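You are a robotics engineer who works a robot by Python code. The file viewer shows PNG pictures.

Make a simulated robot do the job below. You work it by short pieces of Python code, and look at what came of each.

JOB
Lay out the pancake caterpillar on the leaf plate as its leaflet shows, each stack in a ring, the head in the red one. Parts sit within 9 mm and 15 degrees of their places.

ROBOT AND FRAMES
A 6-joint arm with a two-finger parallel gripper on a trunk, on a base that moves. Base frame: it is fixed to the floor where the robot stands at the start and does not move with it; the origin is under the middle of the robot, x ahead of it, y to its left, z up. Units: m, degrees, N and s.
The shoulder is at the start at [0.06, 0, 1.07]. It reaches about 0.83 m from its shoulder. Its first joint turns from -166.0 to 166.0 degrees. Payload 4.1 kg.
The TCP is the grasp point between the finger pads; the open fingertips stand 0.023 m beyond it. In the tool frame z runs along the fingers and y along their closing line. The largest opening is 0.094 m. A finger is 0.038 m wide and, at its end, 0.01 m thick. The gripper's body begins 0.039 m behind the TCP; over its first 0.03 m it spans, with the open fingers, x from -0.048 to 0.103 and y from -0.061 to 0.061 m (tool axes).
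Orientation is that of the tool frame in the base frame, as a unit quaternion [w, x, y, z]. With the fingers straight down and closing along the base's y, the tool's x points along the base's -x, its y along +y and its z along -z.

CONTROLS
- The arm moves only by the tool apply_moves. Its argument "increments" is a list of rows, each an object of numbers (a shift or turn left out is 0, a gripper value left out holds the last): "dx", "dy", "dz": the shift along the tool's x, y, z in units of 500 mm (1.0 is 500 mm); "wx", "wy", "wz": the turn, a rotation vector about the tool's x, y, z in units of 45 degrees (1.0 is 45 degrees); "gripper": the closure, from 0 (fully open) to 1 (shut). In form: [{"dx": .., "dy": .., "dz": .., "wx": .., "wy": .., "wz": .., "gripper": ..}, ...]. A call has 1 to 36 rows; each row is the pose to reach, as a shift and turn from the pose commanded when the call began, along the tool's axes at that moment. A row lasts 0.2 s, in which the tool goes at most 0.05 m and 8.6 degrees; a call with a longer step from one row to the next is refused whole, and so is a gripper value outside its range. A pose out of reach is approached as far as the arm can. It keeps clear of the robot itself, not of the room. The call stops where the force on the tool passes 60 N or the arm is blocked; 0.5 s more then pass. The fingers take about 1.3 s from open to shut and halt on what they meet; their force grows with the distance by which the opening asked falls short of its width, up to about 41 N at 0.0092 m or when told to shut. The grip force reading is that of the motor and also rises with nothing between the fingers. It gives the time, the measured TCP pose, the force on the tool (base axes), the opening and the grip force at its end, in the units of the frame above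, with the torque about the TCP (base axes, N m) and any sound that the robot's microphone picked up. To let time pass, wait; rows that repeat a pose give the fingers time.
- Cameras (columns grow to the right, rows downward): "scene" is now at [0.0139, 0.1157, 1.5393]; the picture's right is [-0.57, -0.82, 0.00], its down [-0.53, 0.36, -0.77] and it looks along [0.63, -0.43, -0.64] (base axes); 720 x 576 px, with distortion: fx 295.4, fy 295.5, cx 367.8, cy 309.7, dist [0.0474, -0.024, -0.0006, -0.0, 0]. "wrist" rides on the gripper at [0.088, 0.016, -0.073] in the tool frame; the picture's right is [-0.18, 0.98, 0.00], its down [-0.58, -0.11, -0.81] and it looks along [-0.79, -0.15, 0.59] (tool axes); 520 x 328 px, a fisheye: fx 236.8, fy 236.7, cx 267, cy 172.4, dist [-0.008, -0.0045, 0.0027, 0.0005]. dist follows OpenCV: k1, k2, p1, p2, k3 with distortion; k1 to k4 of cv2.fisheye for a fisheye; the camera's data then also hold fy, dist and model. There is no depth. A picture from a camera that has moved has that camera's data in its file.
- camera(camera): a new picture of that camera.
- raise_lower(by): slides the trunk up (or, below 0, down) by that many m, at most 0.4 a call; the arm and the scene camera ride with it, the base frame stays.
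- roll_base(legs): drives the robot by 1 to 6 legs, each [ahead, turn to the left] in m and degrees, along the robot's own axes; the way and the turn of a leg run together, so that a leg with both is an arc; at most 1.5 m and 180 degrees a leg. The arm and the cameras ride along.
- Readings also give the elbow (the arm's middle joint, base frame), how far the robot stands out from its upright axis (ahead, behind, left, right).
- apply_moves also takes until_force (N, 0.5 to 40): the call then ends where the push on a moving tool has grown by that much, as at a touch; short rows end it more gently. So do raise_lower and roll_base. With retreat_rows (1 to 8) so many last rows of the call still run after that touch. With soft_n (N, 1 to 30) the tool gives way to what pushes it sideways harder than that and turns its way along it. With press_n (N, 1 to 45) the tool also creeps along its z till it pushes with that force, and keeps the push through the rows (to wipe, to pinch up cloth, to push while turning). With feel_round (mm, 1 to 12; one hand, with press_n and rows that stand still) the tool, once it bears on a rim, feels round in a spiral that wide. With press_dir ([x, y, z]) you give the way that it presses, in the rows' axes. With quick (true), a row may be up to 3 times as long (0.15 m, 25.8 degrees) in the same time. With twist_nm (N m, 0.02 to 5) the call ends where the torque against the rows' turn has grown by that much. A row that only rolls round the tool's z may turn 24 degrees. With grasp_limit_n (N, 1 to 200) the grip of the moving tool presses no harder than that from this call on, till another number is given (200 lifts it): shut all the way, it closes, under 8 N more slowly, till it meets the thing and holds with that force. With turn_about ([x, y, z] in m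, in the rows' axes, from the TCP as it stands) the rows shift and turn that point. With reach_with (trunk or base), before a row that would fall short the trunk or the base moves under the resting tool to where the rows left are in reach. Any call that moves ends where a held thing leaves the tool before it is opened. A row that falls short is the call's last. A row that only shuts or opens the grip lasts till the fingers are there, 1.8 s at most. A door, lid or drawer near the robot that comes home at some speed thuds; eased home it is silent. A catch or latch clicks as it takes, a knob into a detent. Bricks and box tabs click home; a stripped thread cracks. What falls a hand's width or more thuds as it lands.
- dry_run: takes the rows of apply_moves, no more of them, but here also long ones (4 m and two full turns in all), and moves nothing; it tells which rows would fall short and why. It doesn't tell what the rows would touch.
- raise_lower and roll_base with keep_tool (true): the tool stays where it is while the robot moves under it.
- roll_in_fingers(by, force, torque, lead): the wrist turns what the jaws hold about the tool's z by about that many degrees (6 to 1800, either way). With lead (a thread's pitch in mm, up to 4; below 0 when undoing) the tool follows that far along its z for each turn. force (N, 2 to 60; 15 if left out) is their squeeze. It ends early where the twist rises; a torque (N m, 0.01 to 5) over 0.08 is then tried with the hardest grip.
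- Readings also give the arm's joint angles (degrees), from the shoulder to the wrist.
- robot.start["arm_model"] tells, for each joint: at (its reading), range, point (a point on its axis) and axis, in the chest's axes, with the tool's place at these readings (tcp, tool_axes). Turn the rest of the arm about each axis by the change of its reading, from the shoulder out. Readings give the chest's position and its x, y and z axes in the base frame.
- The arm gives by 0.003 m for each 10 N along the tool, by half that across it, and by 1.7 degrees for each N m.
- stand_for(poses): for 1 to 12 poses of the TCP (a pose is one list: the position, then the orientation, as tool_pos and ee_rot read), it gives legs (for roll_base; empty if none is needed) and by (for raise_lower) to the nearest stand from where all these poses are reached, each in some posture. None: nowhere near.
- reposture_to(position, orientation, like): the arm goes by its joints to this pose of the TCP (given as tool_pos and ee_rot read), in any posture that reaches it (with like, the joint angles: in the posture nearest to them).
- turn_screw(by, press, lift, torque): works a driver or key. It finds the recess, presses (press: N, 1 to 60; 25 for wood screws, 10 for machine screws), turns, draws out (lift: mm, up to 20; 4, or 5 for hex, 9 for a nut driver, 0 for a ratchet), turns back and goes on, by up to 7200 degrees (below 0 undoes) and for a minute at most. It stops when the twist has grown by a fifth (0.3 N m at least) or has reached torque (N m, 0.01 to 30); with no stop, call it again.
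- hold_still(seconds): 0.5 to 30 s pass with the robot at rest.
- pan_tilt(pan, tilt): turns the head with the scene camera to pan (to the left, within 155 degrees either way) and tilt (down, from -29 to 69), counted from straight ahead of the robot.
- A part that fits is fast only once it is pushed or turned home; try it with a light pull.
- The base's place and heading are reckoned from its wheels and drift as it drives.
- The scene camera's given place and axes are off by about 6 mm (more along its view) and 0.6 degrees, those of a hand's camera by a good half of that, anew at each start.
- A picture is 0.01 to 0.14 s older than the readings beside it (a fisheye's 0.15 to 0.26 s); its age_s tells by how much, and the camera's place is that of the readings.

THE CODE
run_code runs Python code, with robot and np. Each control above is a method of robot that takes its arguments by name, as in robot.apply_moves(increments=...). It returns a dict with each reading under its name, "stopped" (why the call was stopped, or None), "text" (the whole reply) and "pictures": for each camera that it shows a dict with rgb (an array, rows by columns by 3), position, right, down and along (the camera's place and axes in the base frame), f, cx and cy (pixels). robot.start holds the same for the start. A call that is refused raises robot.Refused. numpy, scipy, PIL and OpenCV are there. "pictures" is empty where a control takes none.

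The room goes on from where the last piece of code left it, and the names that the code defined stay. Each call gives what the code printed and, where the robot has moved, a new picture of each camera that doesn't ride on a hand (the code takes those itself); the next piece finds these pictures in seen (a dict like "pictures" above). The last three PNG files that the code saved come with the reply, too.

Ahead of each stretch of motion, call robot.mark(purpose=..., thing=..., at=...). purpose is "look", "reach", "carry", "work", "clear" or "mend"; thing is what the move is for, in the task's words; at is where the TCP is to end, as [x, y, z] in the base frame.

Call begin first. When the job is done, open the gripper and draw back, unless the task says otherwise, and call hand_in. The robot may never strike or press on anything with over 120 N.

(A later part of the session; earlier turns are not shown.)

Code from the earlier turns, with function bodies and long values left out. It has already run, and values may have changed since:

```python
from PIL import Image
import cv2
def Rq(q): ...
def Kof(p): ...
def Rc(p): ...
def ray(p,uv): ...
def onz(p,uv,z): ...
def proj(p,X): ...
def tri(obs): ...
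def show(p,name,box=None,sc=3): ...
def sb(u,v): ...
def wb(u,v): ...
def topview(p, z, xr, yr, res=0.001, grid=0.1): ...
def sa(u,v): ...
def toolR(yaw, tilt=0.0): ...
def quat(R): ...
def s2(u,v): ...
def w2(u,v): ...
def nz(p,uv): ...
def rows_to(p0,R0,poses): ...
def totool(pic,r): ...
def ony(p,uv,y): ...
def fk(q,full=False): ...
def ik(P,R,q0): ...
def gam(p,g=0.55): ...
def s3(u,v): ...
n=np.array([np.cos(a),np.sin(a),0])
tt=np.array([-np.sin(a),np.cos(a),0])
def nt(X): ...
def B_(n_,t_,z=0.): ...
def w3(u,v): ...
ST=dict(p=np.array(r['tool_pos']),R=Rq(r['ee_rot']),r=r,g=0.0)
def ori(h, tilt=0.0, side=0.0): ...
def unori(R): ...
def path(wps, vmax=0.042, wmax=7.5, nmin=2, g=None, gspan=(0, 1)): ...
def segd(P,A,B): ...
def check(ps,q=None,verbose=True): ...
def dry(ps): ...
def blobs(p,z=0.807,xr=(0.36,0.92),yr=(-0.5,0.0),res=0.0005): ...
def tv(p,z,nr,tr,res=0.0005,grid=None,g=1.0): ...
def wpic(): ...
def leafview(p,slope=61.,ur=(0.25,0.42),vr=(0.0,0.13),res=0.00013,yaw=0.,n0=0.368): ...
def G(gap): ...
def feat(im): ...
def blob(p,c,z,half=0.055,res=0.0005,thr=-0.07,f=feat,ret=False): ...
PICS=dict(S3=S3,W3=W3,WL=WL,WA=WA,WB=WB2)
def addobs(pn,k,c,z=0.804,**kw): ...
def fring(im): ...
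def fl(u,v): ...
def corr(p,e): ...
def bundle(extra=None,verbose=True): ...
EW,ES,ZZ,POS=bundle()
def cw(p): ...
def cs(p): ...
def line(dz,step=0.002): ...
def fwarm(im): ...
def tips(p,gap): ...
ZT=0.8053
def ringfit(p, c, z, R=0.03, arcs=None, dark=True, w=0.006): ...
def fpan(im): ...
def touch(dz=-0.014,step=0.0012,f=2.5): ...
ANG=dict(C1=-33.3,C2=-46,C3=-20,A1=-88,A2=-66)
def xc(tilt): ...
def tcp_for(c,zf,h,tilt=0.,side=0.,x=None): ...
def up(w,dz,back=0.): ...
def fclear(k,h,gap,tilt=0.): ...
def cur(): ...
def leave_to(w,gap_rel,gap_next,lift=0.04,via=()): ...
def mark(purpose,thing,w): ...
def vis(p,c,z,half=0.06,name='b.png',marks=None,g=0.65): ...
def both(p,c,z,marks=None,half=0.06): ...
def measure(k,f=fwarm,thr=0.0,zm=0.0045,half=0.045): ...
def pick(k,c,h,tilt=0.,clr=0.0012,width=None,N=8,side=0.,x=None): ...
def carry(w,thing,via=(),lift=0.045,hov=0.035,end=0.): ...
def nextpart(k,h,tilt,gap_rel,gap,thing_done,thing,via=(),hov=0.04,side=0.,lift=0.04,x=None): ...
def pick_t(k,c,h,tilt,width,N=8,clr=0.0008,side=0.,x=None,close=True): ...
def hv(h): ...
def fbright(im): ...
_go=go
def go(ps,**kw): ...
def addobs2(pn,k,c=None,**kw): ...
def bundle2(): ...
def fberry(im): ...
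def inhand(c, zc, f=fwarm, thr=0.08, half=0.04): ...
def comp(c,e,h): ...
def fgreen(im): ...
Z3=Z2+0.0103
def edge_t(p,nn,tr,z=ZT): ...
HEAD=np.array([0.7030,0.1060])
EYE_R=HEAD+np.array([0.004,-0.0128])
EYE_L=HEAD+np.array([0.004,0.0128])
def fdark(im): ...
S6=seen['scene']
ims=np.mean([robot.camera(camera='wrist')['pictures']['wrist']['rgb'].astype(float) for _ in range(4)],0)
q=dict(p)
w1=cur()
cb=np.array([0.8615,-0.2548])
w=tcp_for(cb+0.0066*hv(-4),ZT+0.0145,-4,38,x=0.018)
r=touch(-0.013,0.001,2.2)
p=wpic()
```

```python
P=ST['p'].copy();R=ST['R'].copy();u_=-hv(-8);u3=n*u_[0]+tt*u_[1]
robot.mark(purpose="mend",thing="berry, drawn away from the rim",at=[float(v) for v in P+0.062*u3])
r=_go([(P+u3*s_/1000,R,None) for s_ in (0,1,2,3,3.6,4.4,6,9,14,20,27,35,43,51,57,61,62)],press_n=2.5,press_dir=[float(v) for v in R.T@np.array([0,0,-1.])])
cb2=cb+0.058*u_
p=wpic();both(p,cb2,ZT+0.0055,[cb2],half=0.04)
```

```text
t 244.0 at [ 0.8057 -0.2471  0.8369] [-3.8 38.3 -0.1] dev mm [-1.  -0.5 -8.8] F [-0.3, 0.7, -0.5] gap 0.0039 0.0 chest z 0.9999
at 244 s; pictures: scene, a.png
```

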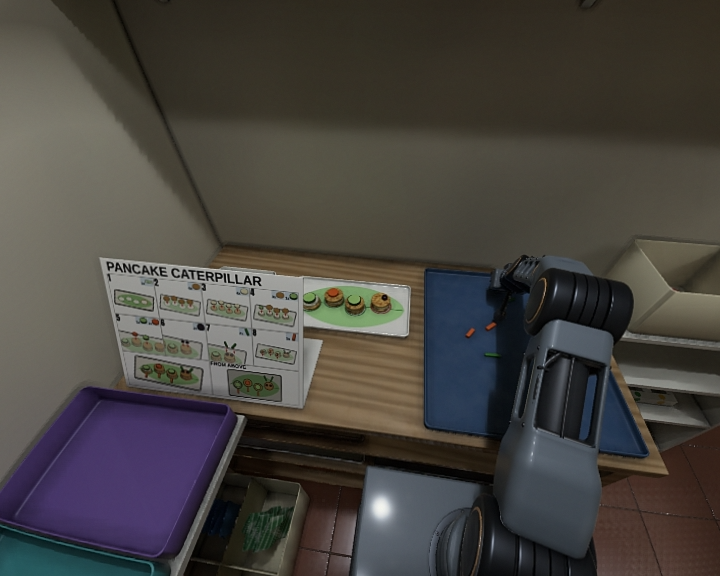

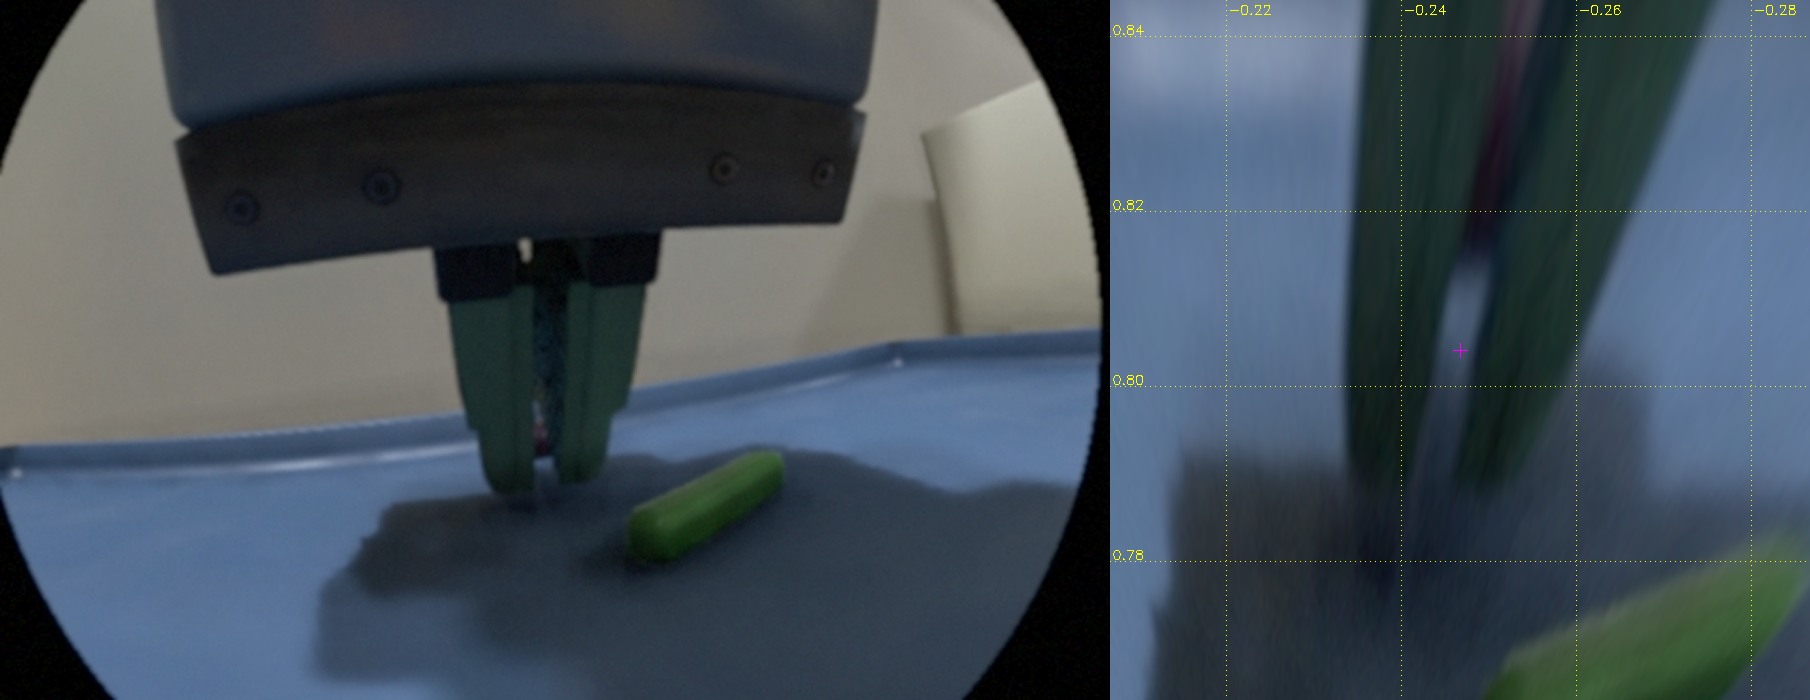

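```python
ST['p'][2]=ST['r']['tool_pos'][2]
w=tcp_for(np.array([0.870,-0.2555]),ZT+0.022,-4,38,x=0.018)
mark("mend","berry at the tray's rim",w)
w1=cur();w1[0]+=0.012;w1[1]-=0.002;w1[2]=w[2]-0.002
r=go(path([w1,w],vmax=0.016))
p=wpic();PICS['WB2c']=p
def avg(p,k=4):
    q=dict(p);q['rgb']=np.mean([robot.camera(camera='wrist')['pictures']['wrist']['rgb'].astype(float) for _ in range(k)],0).astype(np.uint8);return q
def sideview(p,c,half=0.03,res=0.0001,g=0.5):
    # picture on the upright plane n=c[0]
    ts=np.arange(c[1]+half,c[1]-half,-res);zs=np.arange(ZT+0.035,ZT-0.015,-res);T,Z=np.meshgrid(ts,zs)
    P=c[0]*n+T.reshape(-1,1)*tt+Z.reshape(-1,1)*np.array([0,0,1.]);uv=proj(cw(p),P).astype(np.float32).reshape(T.shape+(2,))
    im=cv2.remap(gam(p,g),uv[...,0],uv[...,1],cv2.INTER_CUBIC);im[::50,::4]=(255,255,0);im[::4,::50]=(255,255,0);return im
pa=avg(p)
Image.fromarray(np.hstack([sideview(PICS['WB2a'],(0.865,-0.255)),sideview(PICS['WB2b'],(0.865,-0.255)),sideview(pa,(0.865,-0.255))])).save('b.png')
both(pa,cb,ZT+0.0045,[cb],half=0.04)
for k in('WB2a','WB2b','WB2c'): print(nt(cw(PICS[k])['position']),nt(PICS[k]['tp']))
```

```text
t 245.9 at [ 0.8704 -0.2557  0.8551] [-3.8 38.1 -0. ] dev mm [ 0.4 -0.2 -1.4] F [-0.5, -0.2, -0.7] gap 0.0039 0.0 chest z 0.9999
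[[ 0.7543 -0.247   0.859 ]] [[ 0.8622 -0.256   0.8592]]
[[ 0.7606 -0.2331  0.8544]] [[ 0.8657 -0.2555  0.8537]]
[[ 0.7644 -0.2331  0.856 ]] [[ 0.8704 -0.2557  0.8551]]
at 246 s; pictures: scene, b.png, a.png
```

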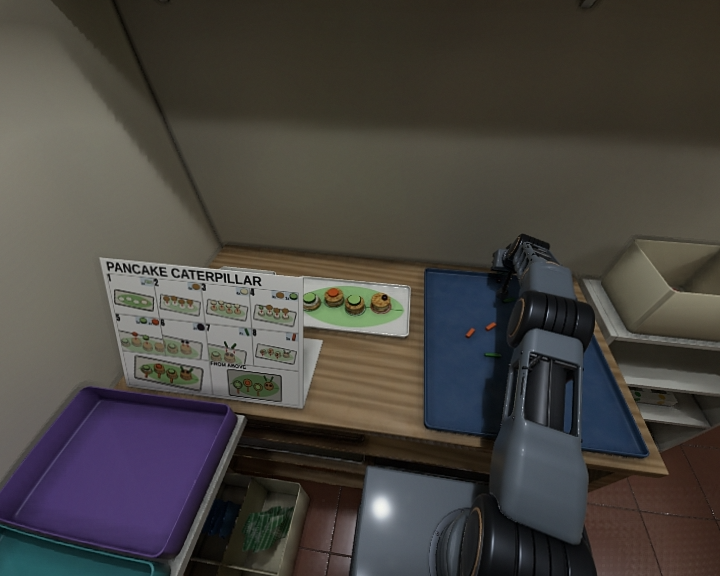

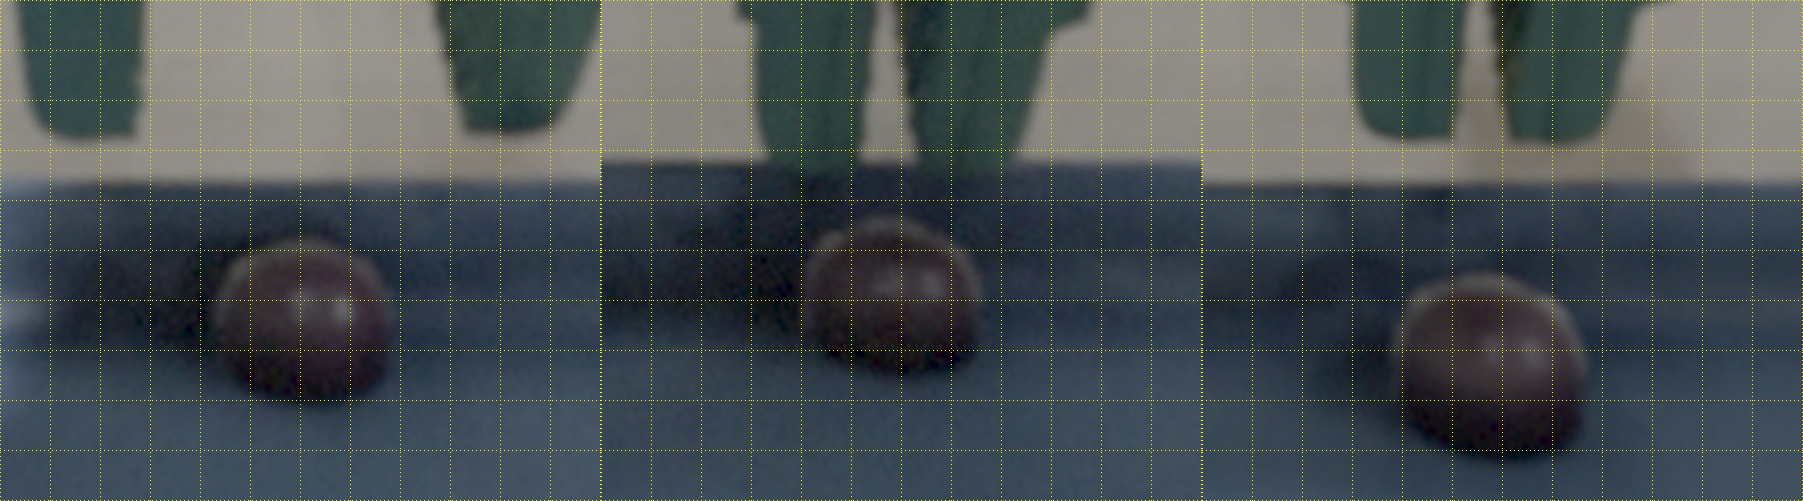

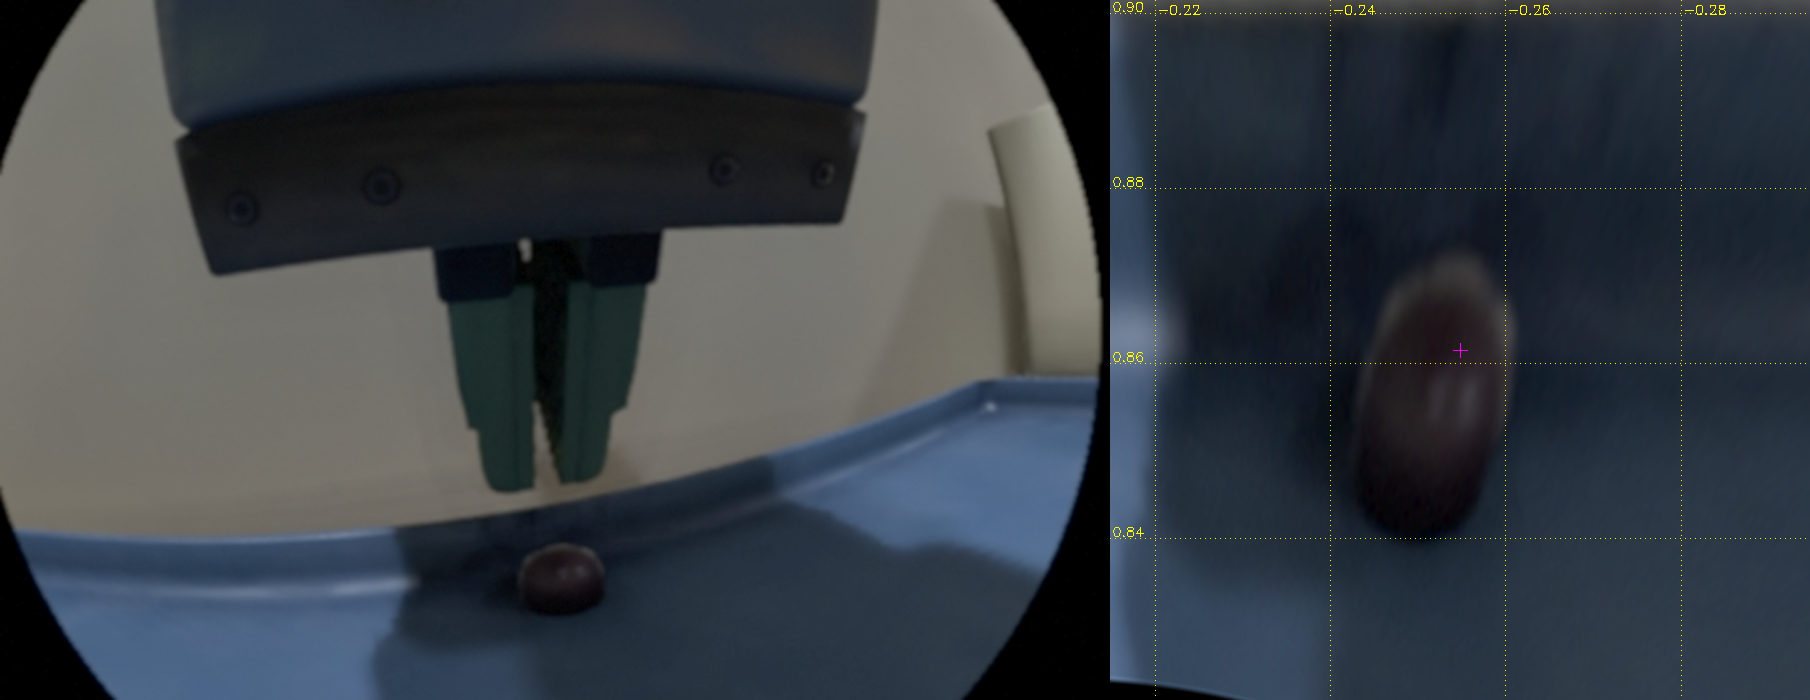

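```python
cb=np.array([0.856,-0.2518])
w=tcp_for(cb+0.0098*hv(-4),ZT+0.0125,-4,38,x=0.018)
r=go(path([w],vmax=0.005))
r=touch(-0.012,0.0012,2.2);print('corner at',r['tool_pos'][2]-w[2]+0.0125)
p=wpic();both(p,cb,ZT+0.0045,[cb],half=0.04)
Image.fromarray(sideview(avg(p),(0.856,-0.2518))).resize((1200,1000)).save('b.png')
```

```text
t 247.2 at [ 0.8667 -0.2512  0.8469] [-3.7 38.3 -0.1] dev mm [ 0.9  1.3 -0.1] F [-0.3, 0.1, -1.1] gap 0.0039 0.0 chest z 0.9999
STOP stopped in row 9: the force on the tool changed by as much as was asked; the commanded pose now lies on the row's line, as far along as the tool got 
t 249.6 at [ 0.8652 -0.2519  0.8395] [-3.7 38.3 -0.1] dev mm [0. 0. 0.] F [-1.4, 0.5, 0.4] gap 0.0039 0.0 chest z 0.9999
corner at 0.0049938461111836314
at 250 s; pictures: scene, a.png, b.png
```

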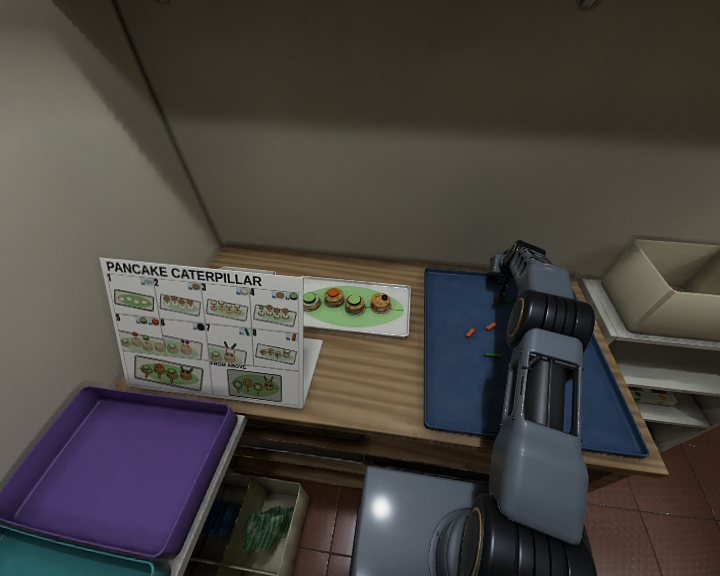

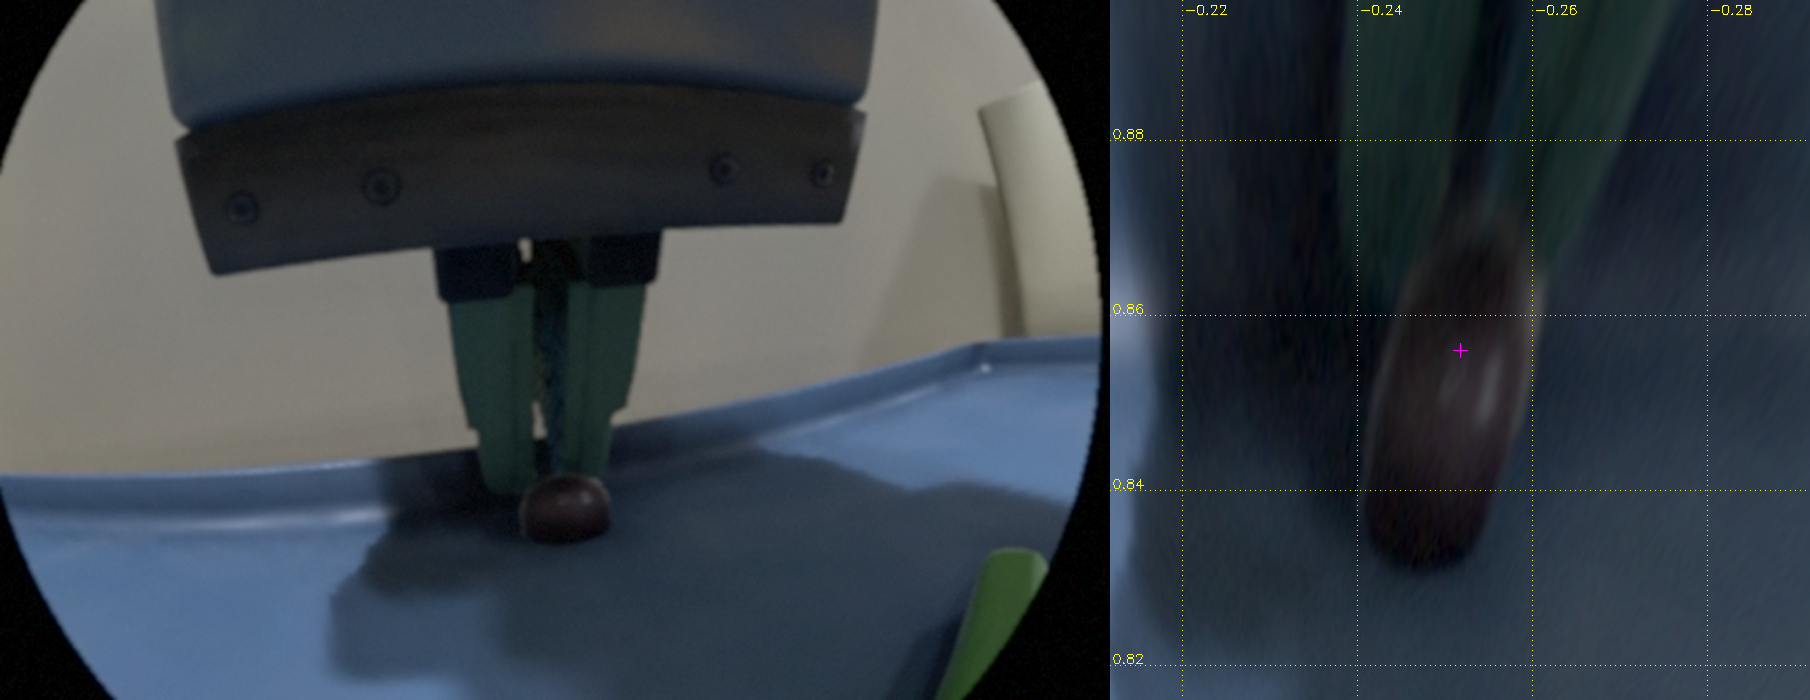

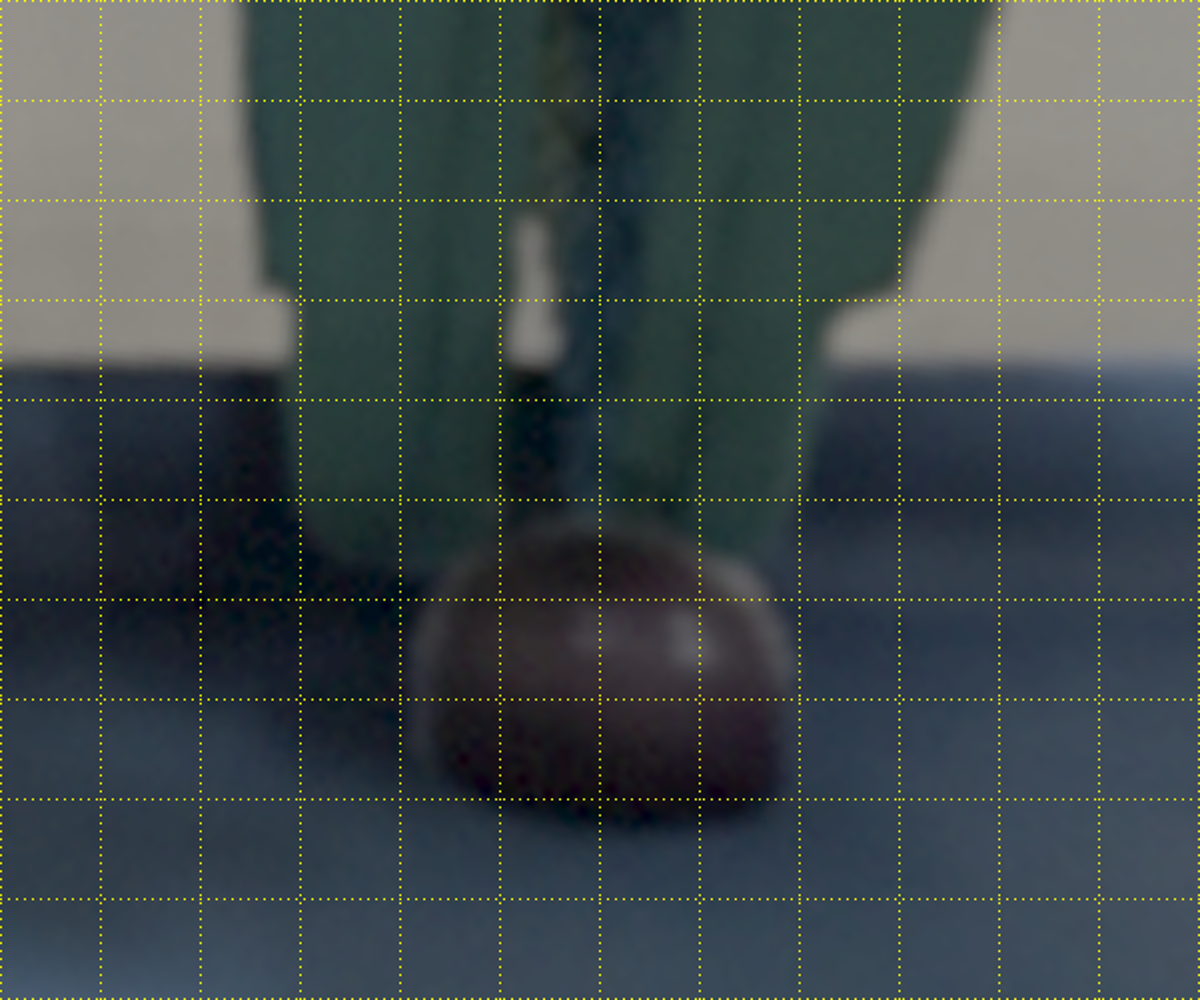

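```python
P=ST['p'].copy();R=ST['R'].copy();u_=-hv(-6);u3=n*u_[0]+tt*u_[1];e=np.array([0,0,1.])
robot.mark(purpose="mend",thing="berry, drawn away from the rim",at=[float(v) for v in P+0.052*u3])
r=go([(P+u3*s_/1000-e*min(0.0022,s_*0.0004),R,None) for s_ in (1.5,4,8,13,19,25,31,37,43,48,51,52)])
cb2=np.array([0.853,-0.252])+0.052*u_
p=wpic();both(p,cb2,ZT+0.0045,[cb2],half=0.04)
Image.fromarray(sideview(avg(p),cb2)).resize((1200,1000)).save('b.png');print(cb2,nt(cw(p)['position']))
```

```text
t 252.5 at [ 0.8131 -0.2475  0.8397] [-3.7 38.3 -0.1] dev mm [-1.3 -0.9  2.4] F [0.7, 0.6, -1.0] gap 0.0039 0.0 chest z 0.9999
[ 0.8013 -0.2466] [[ 0.7075 -0.2251  0.8378]]
at 252 s; pictures: scene, a.png, b.png
```

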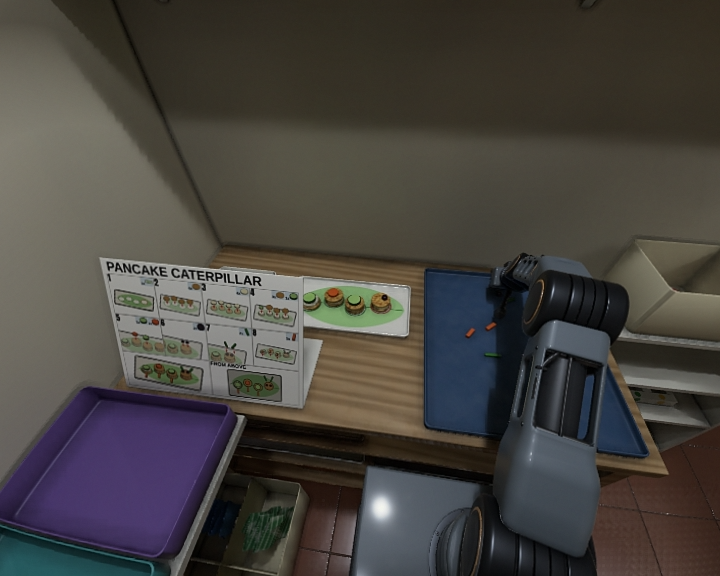

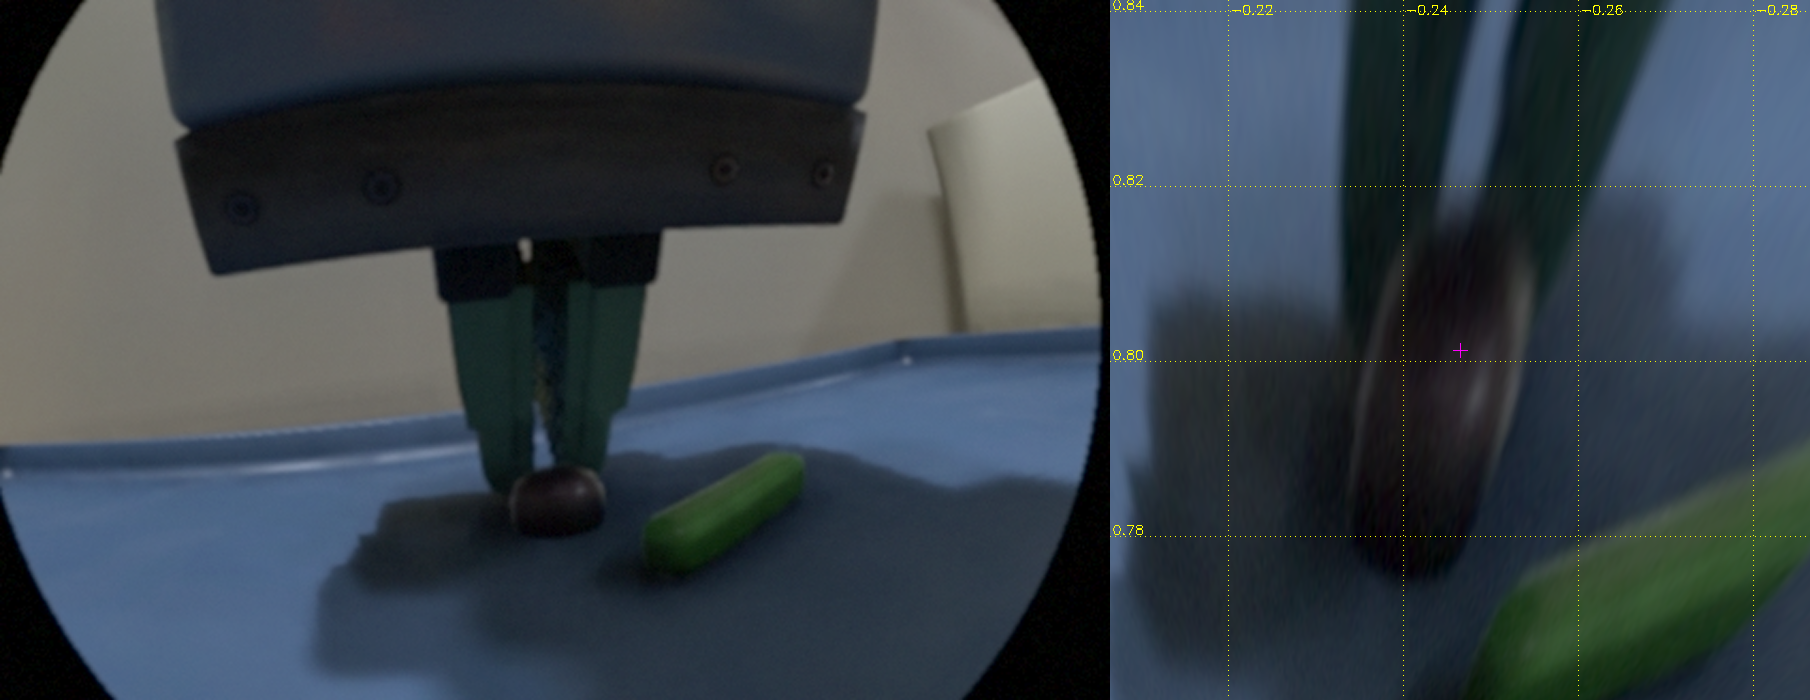

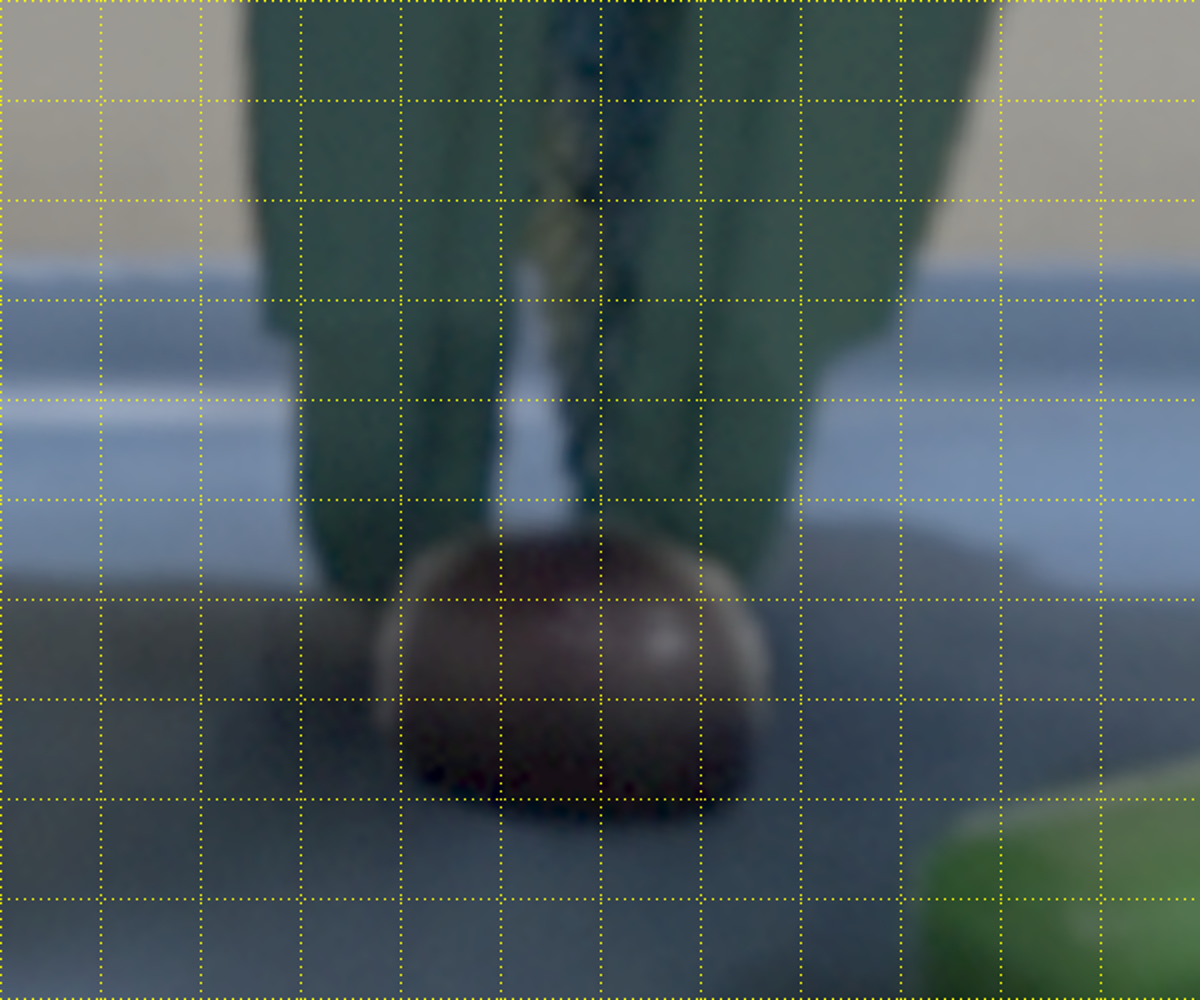

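```python
POS['B2']=np.array([0.797,-0.2437])
w=tcp_for(POS['B2'],ZT+0.028,2,12,x=0.011)
w1=cur();w1[0]+=0.004;w1[2]+=0.017
mark("reach","berry",w)
ps=path([w1,w],vmax=0.012,wmax=6)
ps=[(P,R,None if i<2 else G(0.030)) for i,(P,R,_) in enumerate(ps)]
check(ps);check([(B_(*up(w,-0.028)[:3]),ori(*w[3:]))]);r=go(ps)
p,o=measure('B2',f=fberry,thr=-0.02,zm=0.0055,half=0.022)
```

```text
rows 8 qmin [ 12.  55.  40.   3.  18. -24.] qmax [ 13.  67.  69.  18.  62. -15.] err 0.00 leaflet: forearm 0.427 tool 0.528 cam 0.490; cam z 0.846
rows 1 qmin [ 12.  69.  40.   3.  59. -15.] qmax [ 12.  69.  40.   3.  59. -15.] err 0.00 leaflet: forearm 0.426 tool 0.546 cam 0.503; cam z 0.886
t 254.3 at [ 0.8032 -0.2435  0.8592] [ 2.1 12.2  0.1] dev mm [ 0.2 -0.  -0.3] F [1.0, -0.5, -0.4] gap 0.03 0.0 chest z 0.9999
B2 [ 0.7953 -0.2444] shift mm [-1.7 -0.7] size [0.0224 0.0176] ang -4.8 False
at 254 s; pictures: scene, a.png
```

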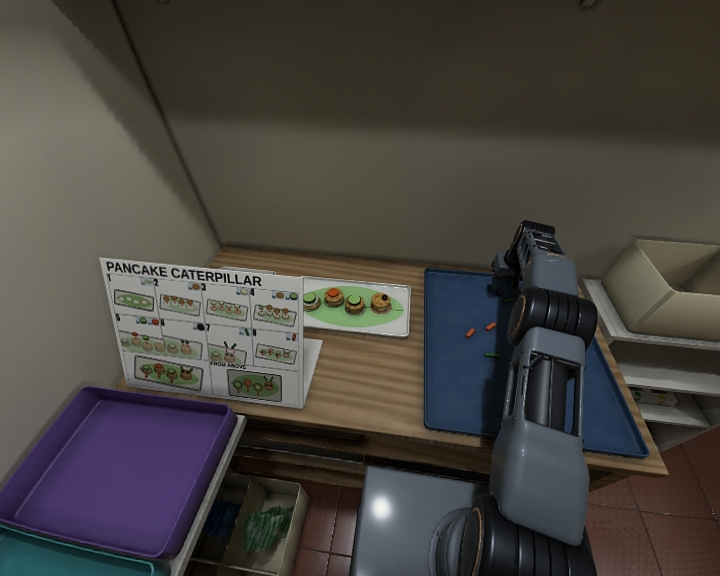

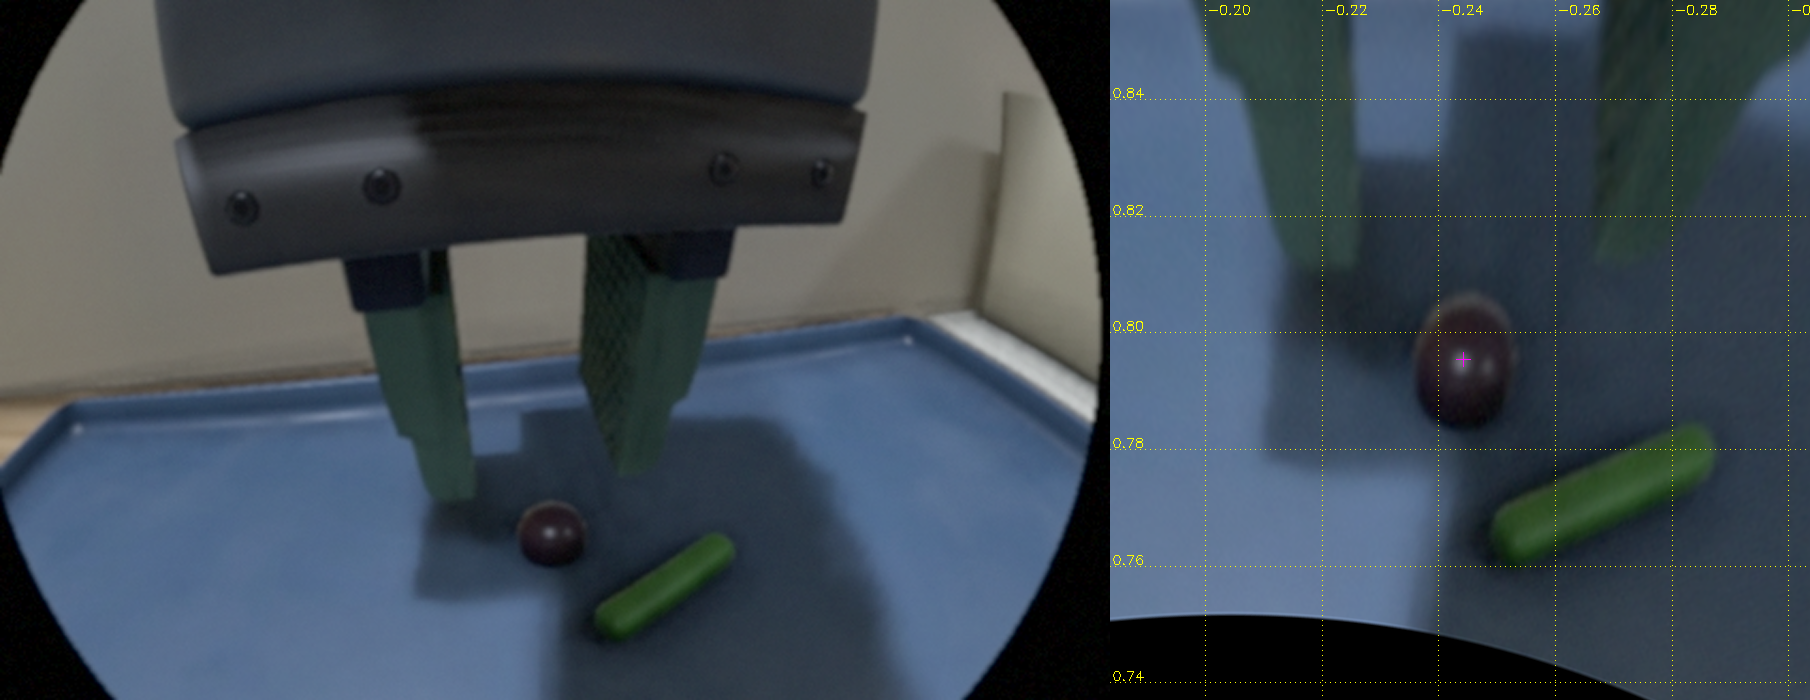

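```python
def fbean(im):
    im=im.astype(float);return (im[...,1]-im[...,2])/(im.sum(-1)+30)
oa=blob(cw(p),POS['A2'],ZT+0.004,half=0.03,f=fbean,thr=0.03);print(oa)
c=np.array([0.7957,-0.2443])
w=tcp_for(c,ZT,2,8.5,x=0.011);check([(B_(*w[:3]),ori(*w[3:]))])
ok=pick_t('B2',c,2,8.5,0.0162,N=6,clr=0.0006,x=0.011)
p=wpic();both(p,c,ZT+0.0055,[c],half=0.04);print(ok)
```

```text
{'c': array([ 0.7731, -0.2683]), 'd': array([0.0467, 0.013 ]), 'ang': np.float64(-64.93912620658932), 'edge': np.False_}
rows 1 qmin [ 12.  73.  31.   2.  67. -15.] qmax [ 12.  73.  31.   2.  67. -15.] err 0.00 leaflet: forearm 0.424 tool 0.547 cam 0.506; cam z 0.892
t 255.4 at [ 0.803  -0.2442  0.8337] [ 2.   8.7 -0.2] dev mm [-0.2 -0.2 -1. ] F [-1.0, 0.7, 0.2] gap 0.03 0.0 chest z 0.9999
STOP stopped in row 8: the force on the tool changed by as much as was asked; the commanded pose now lies on the row's line, as far along as the tool got 
t 257.4 at [ 0.8035 -0.2442  0.8301] [ 2.   8.7 -0.2] dev mm [0. 0. 0.] F [-0.6, 0.0, 0.8] gap 0.03 0.0 chest z 0.9999
floor at 0.8046920657423429
t 259.3 at [ 0.8026 -0.2434  0.832 ] [ 2.1  8.7 -0.2] dev mm [-0.5  0.7  1.3] F [0.4, 0.3, 0.0] gap 0.0161 5.2 chest z 0.9999
True
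at 259 s; pictures: scene, a.png
```

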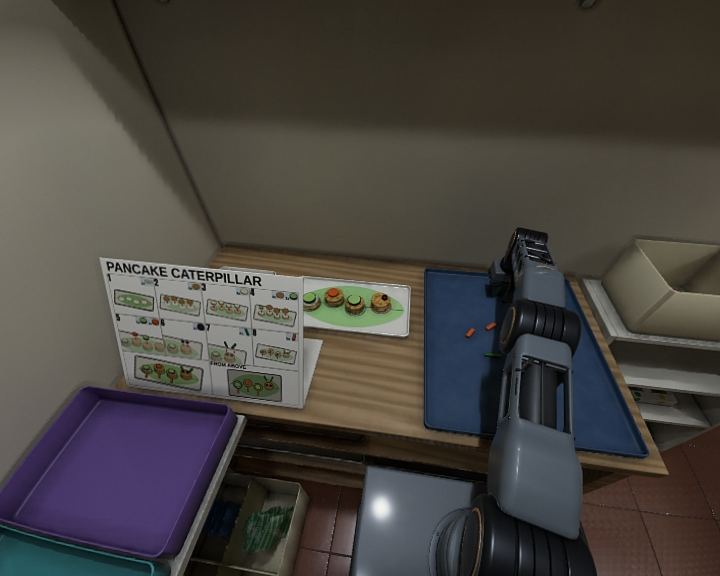

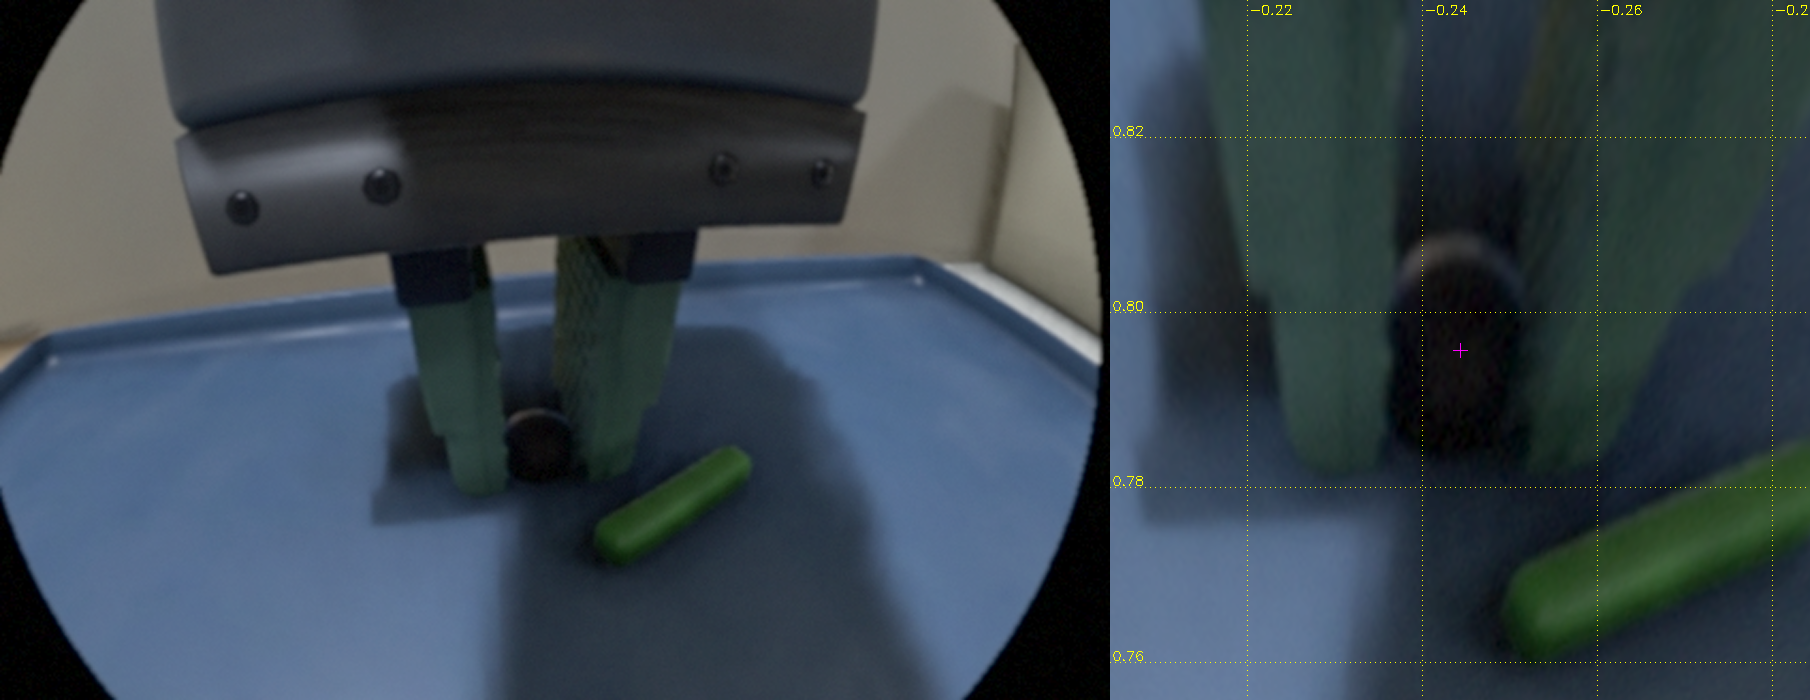

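```python
POS['A2']=np.array([0.7728,-0.2684]);ANG['A2']=-64.5
w=tcp_for(EYE_L-0.0007*hv(82),Z3+0.0016,82,8.5,x=0.011)
r=carry(w,"berry onto the head, left eye",via=[(0.745,-0.08,0.905,40,8.5,0)],lift=0.045,hov=0.03,end=0.0005)
p=wpic();both(p,HEAD,Z3+0.0055,[EYE_R,EYE_L],half=0.045)
```

```text
rows 18 qmin [-21.  47.  29.   2.  60. -65.] qmax [ 12.  72.  68.   9.  72. -14.] err 0.00 leaflet: forearm 0.203 tool 0.200 cam 0.271; cam z 0.905
t 263.2 at [0.7083 0.1263 0.8602] [81.9  8.4 -0. ] dev mm [ 0.3  0.7 -0.4] F [0.0, 0.9, -0.2] gap 0.0161 5.2 chest z 0.9999
at 263 s; pictures: scene, a.png
```

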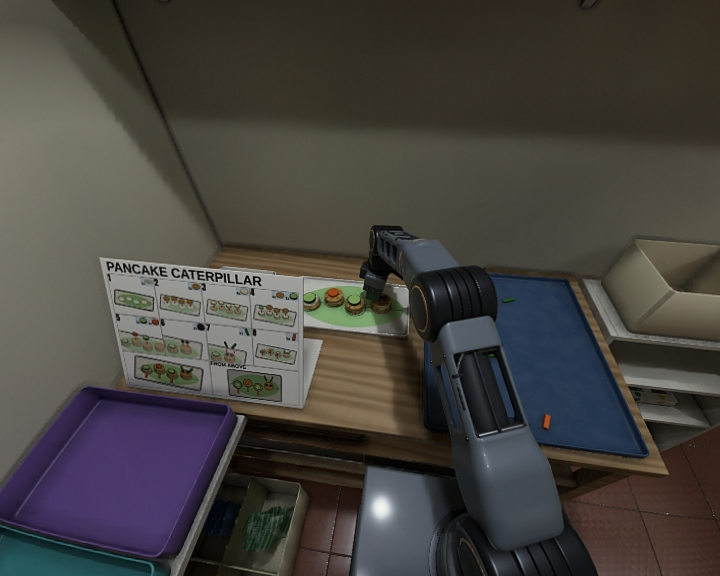

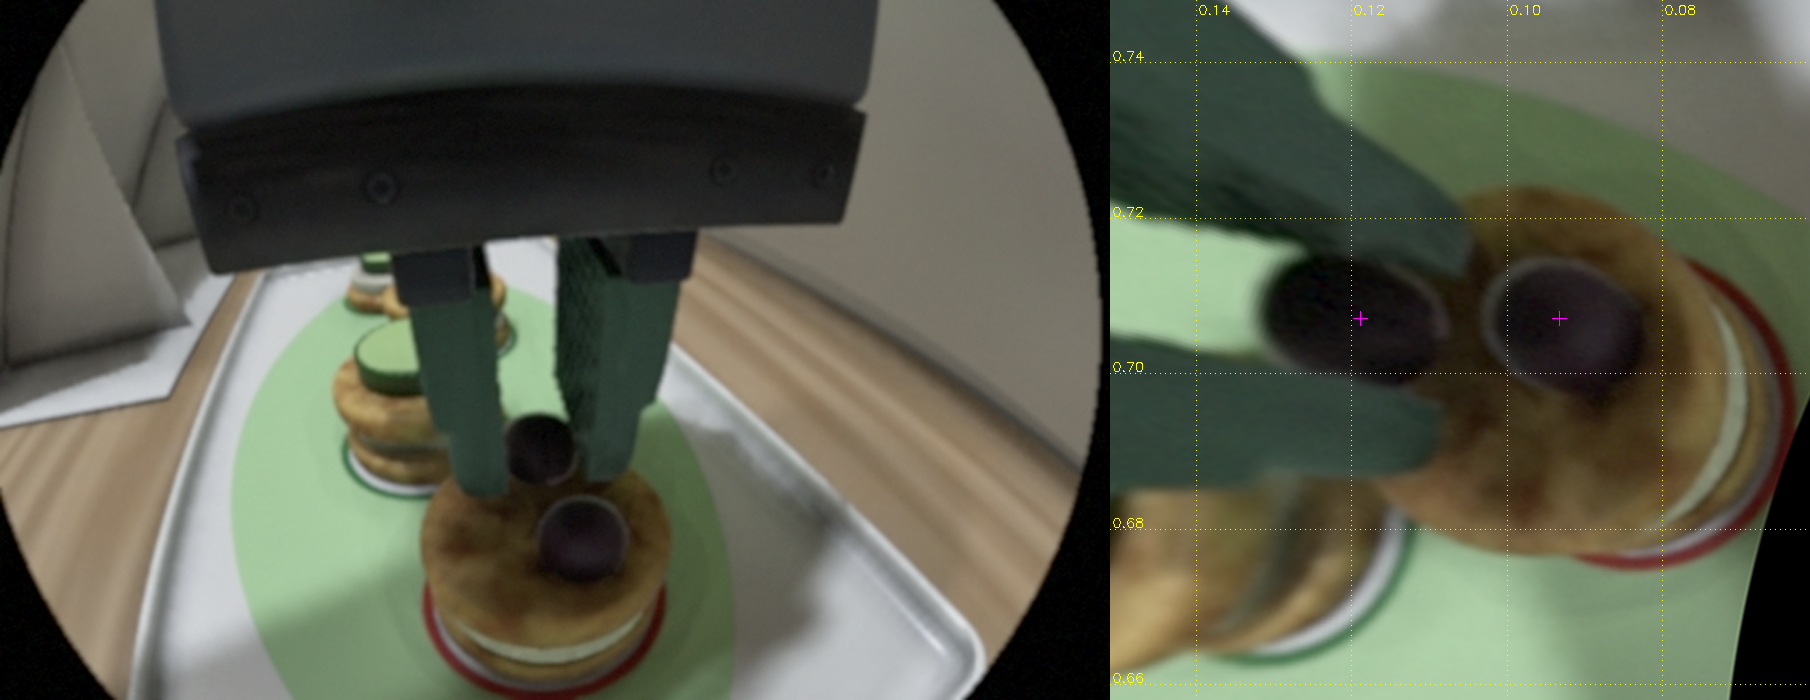

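```python
ANT_L=HEAD+np.array([0.0527,0.0208]);ANT_R=HEAD+np.array([0.0527,-0.0208])
for c_,h in ((ANT_L,21),(ANT_R,-21),(POS['A2'],-64.5)):
    w=tcp_for(c_,ZT+0.001,h,4.5,x=0.0);check([(B_(*x[:3]),ori(*x[3:])) for x in (up(w,0.06),w)])
rows=[(ST['p']-np.array([0,0,0.0012]),ST['R'],None)];r=go(rows)
r=nextpart('A1',92,4.5,0.027,0.026,"berry on the head","green stick",via=[(0.645,-0.02,0.90,87,6,0)],lift=0.034,hov=0.03,x=0.0)
p,o=measure('A1',f=fbean,thr=0.03,zm=0.004,half=0.03)
```

```text
rows 2 qmin [-22.  67.  33.  -0.  69.   0.] qmax [-22.  70.  36.  -0.  75.   0.] err 0.00 leaflet: forearm 0.198 tool 0.230 cam 0.193; cam z 0.898
rows 2 qmin [-19.  62.  42.  -3.  66.  41.] qmax [-19.  66.  44.  -3.  73.  41.] err 0.00 leaflet: forearm 0.218 tool 0.253 cam 0.182; cam z 0.898
rows 2 qmin [13. 65. 36. -4. 69. 52.] qmax [13. 69. 39. -4. 76. 53.] err 0.00 leaflet: forearm 0.430 tool 0.555 cam 0.468; cam z 0.898
t 263.7 at [0.7069 0.1249 0.8584] [81.9  8.4 -0.1] dev mm [-1.1 -0.9 -0.8] F [-0.1, -0.1, 0.9] gap 0.0161 4.8 chest z 0.9999
rows 13 qmin [ -21.   28.   60.    6.   44. -110.] qmax [ 13.  56. 109.   9.  64. -65.] err 0.00 leaflet: forearm 0.203 tool 0.199 cam 0.271; cam z 0.920
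t 264.4 at [0.7069 0.125  0.8583] [81.9  8.4 -0.1] dev mm [-1.2 -0.8 -0.9] F [0.0, 0.2, -1.0] gap 0.0274 0.0 chest z 0.9999
t 267.7 at [ 0.5681 -0.1974  0.8607] [91.9  4.4 -0.1] dev mm [ 0.3 -1.3 -0.1] F [-1.0, 0.0, -0.7] gap 0.0242 0.0 chest z 0.9999
A1 [ 0.5693 -0.1973] shift mm [ 1.5 -3. ] size [0.0478 0.0107] ang -88.3 False
at 268 s; pictures: scene, a.png
```

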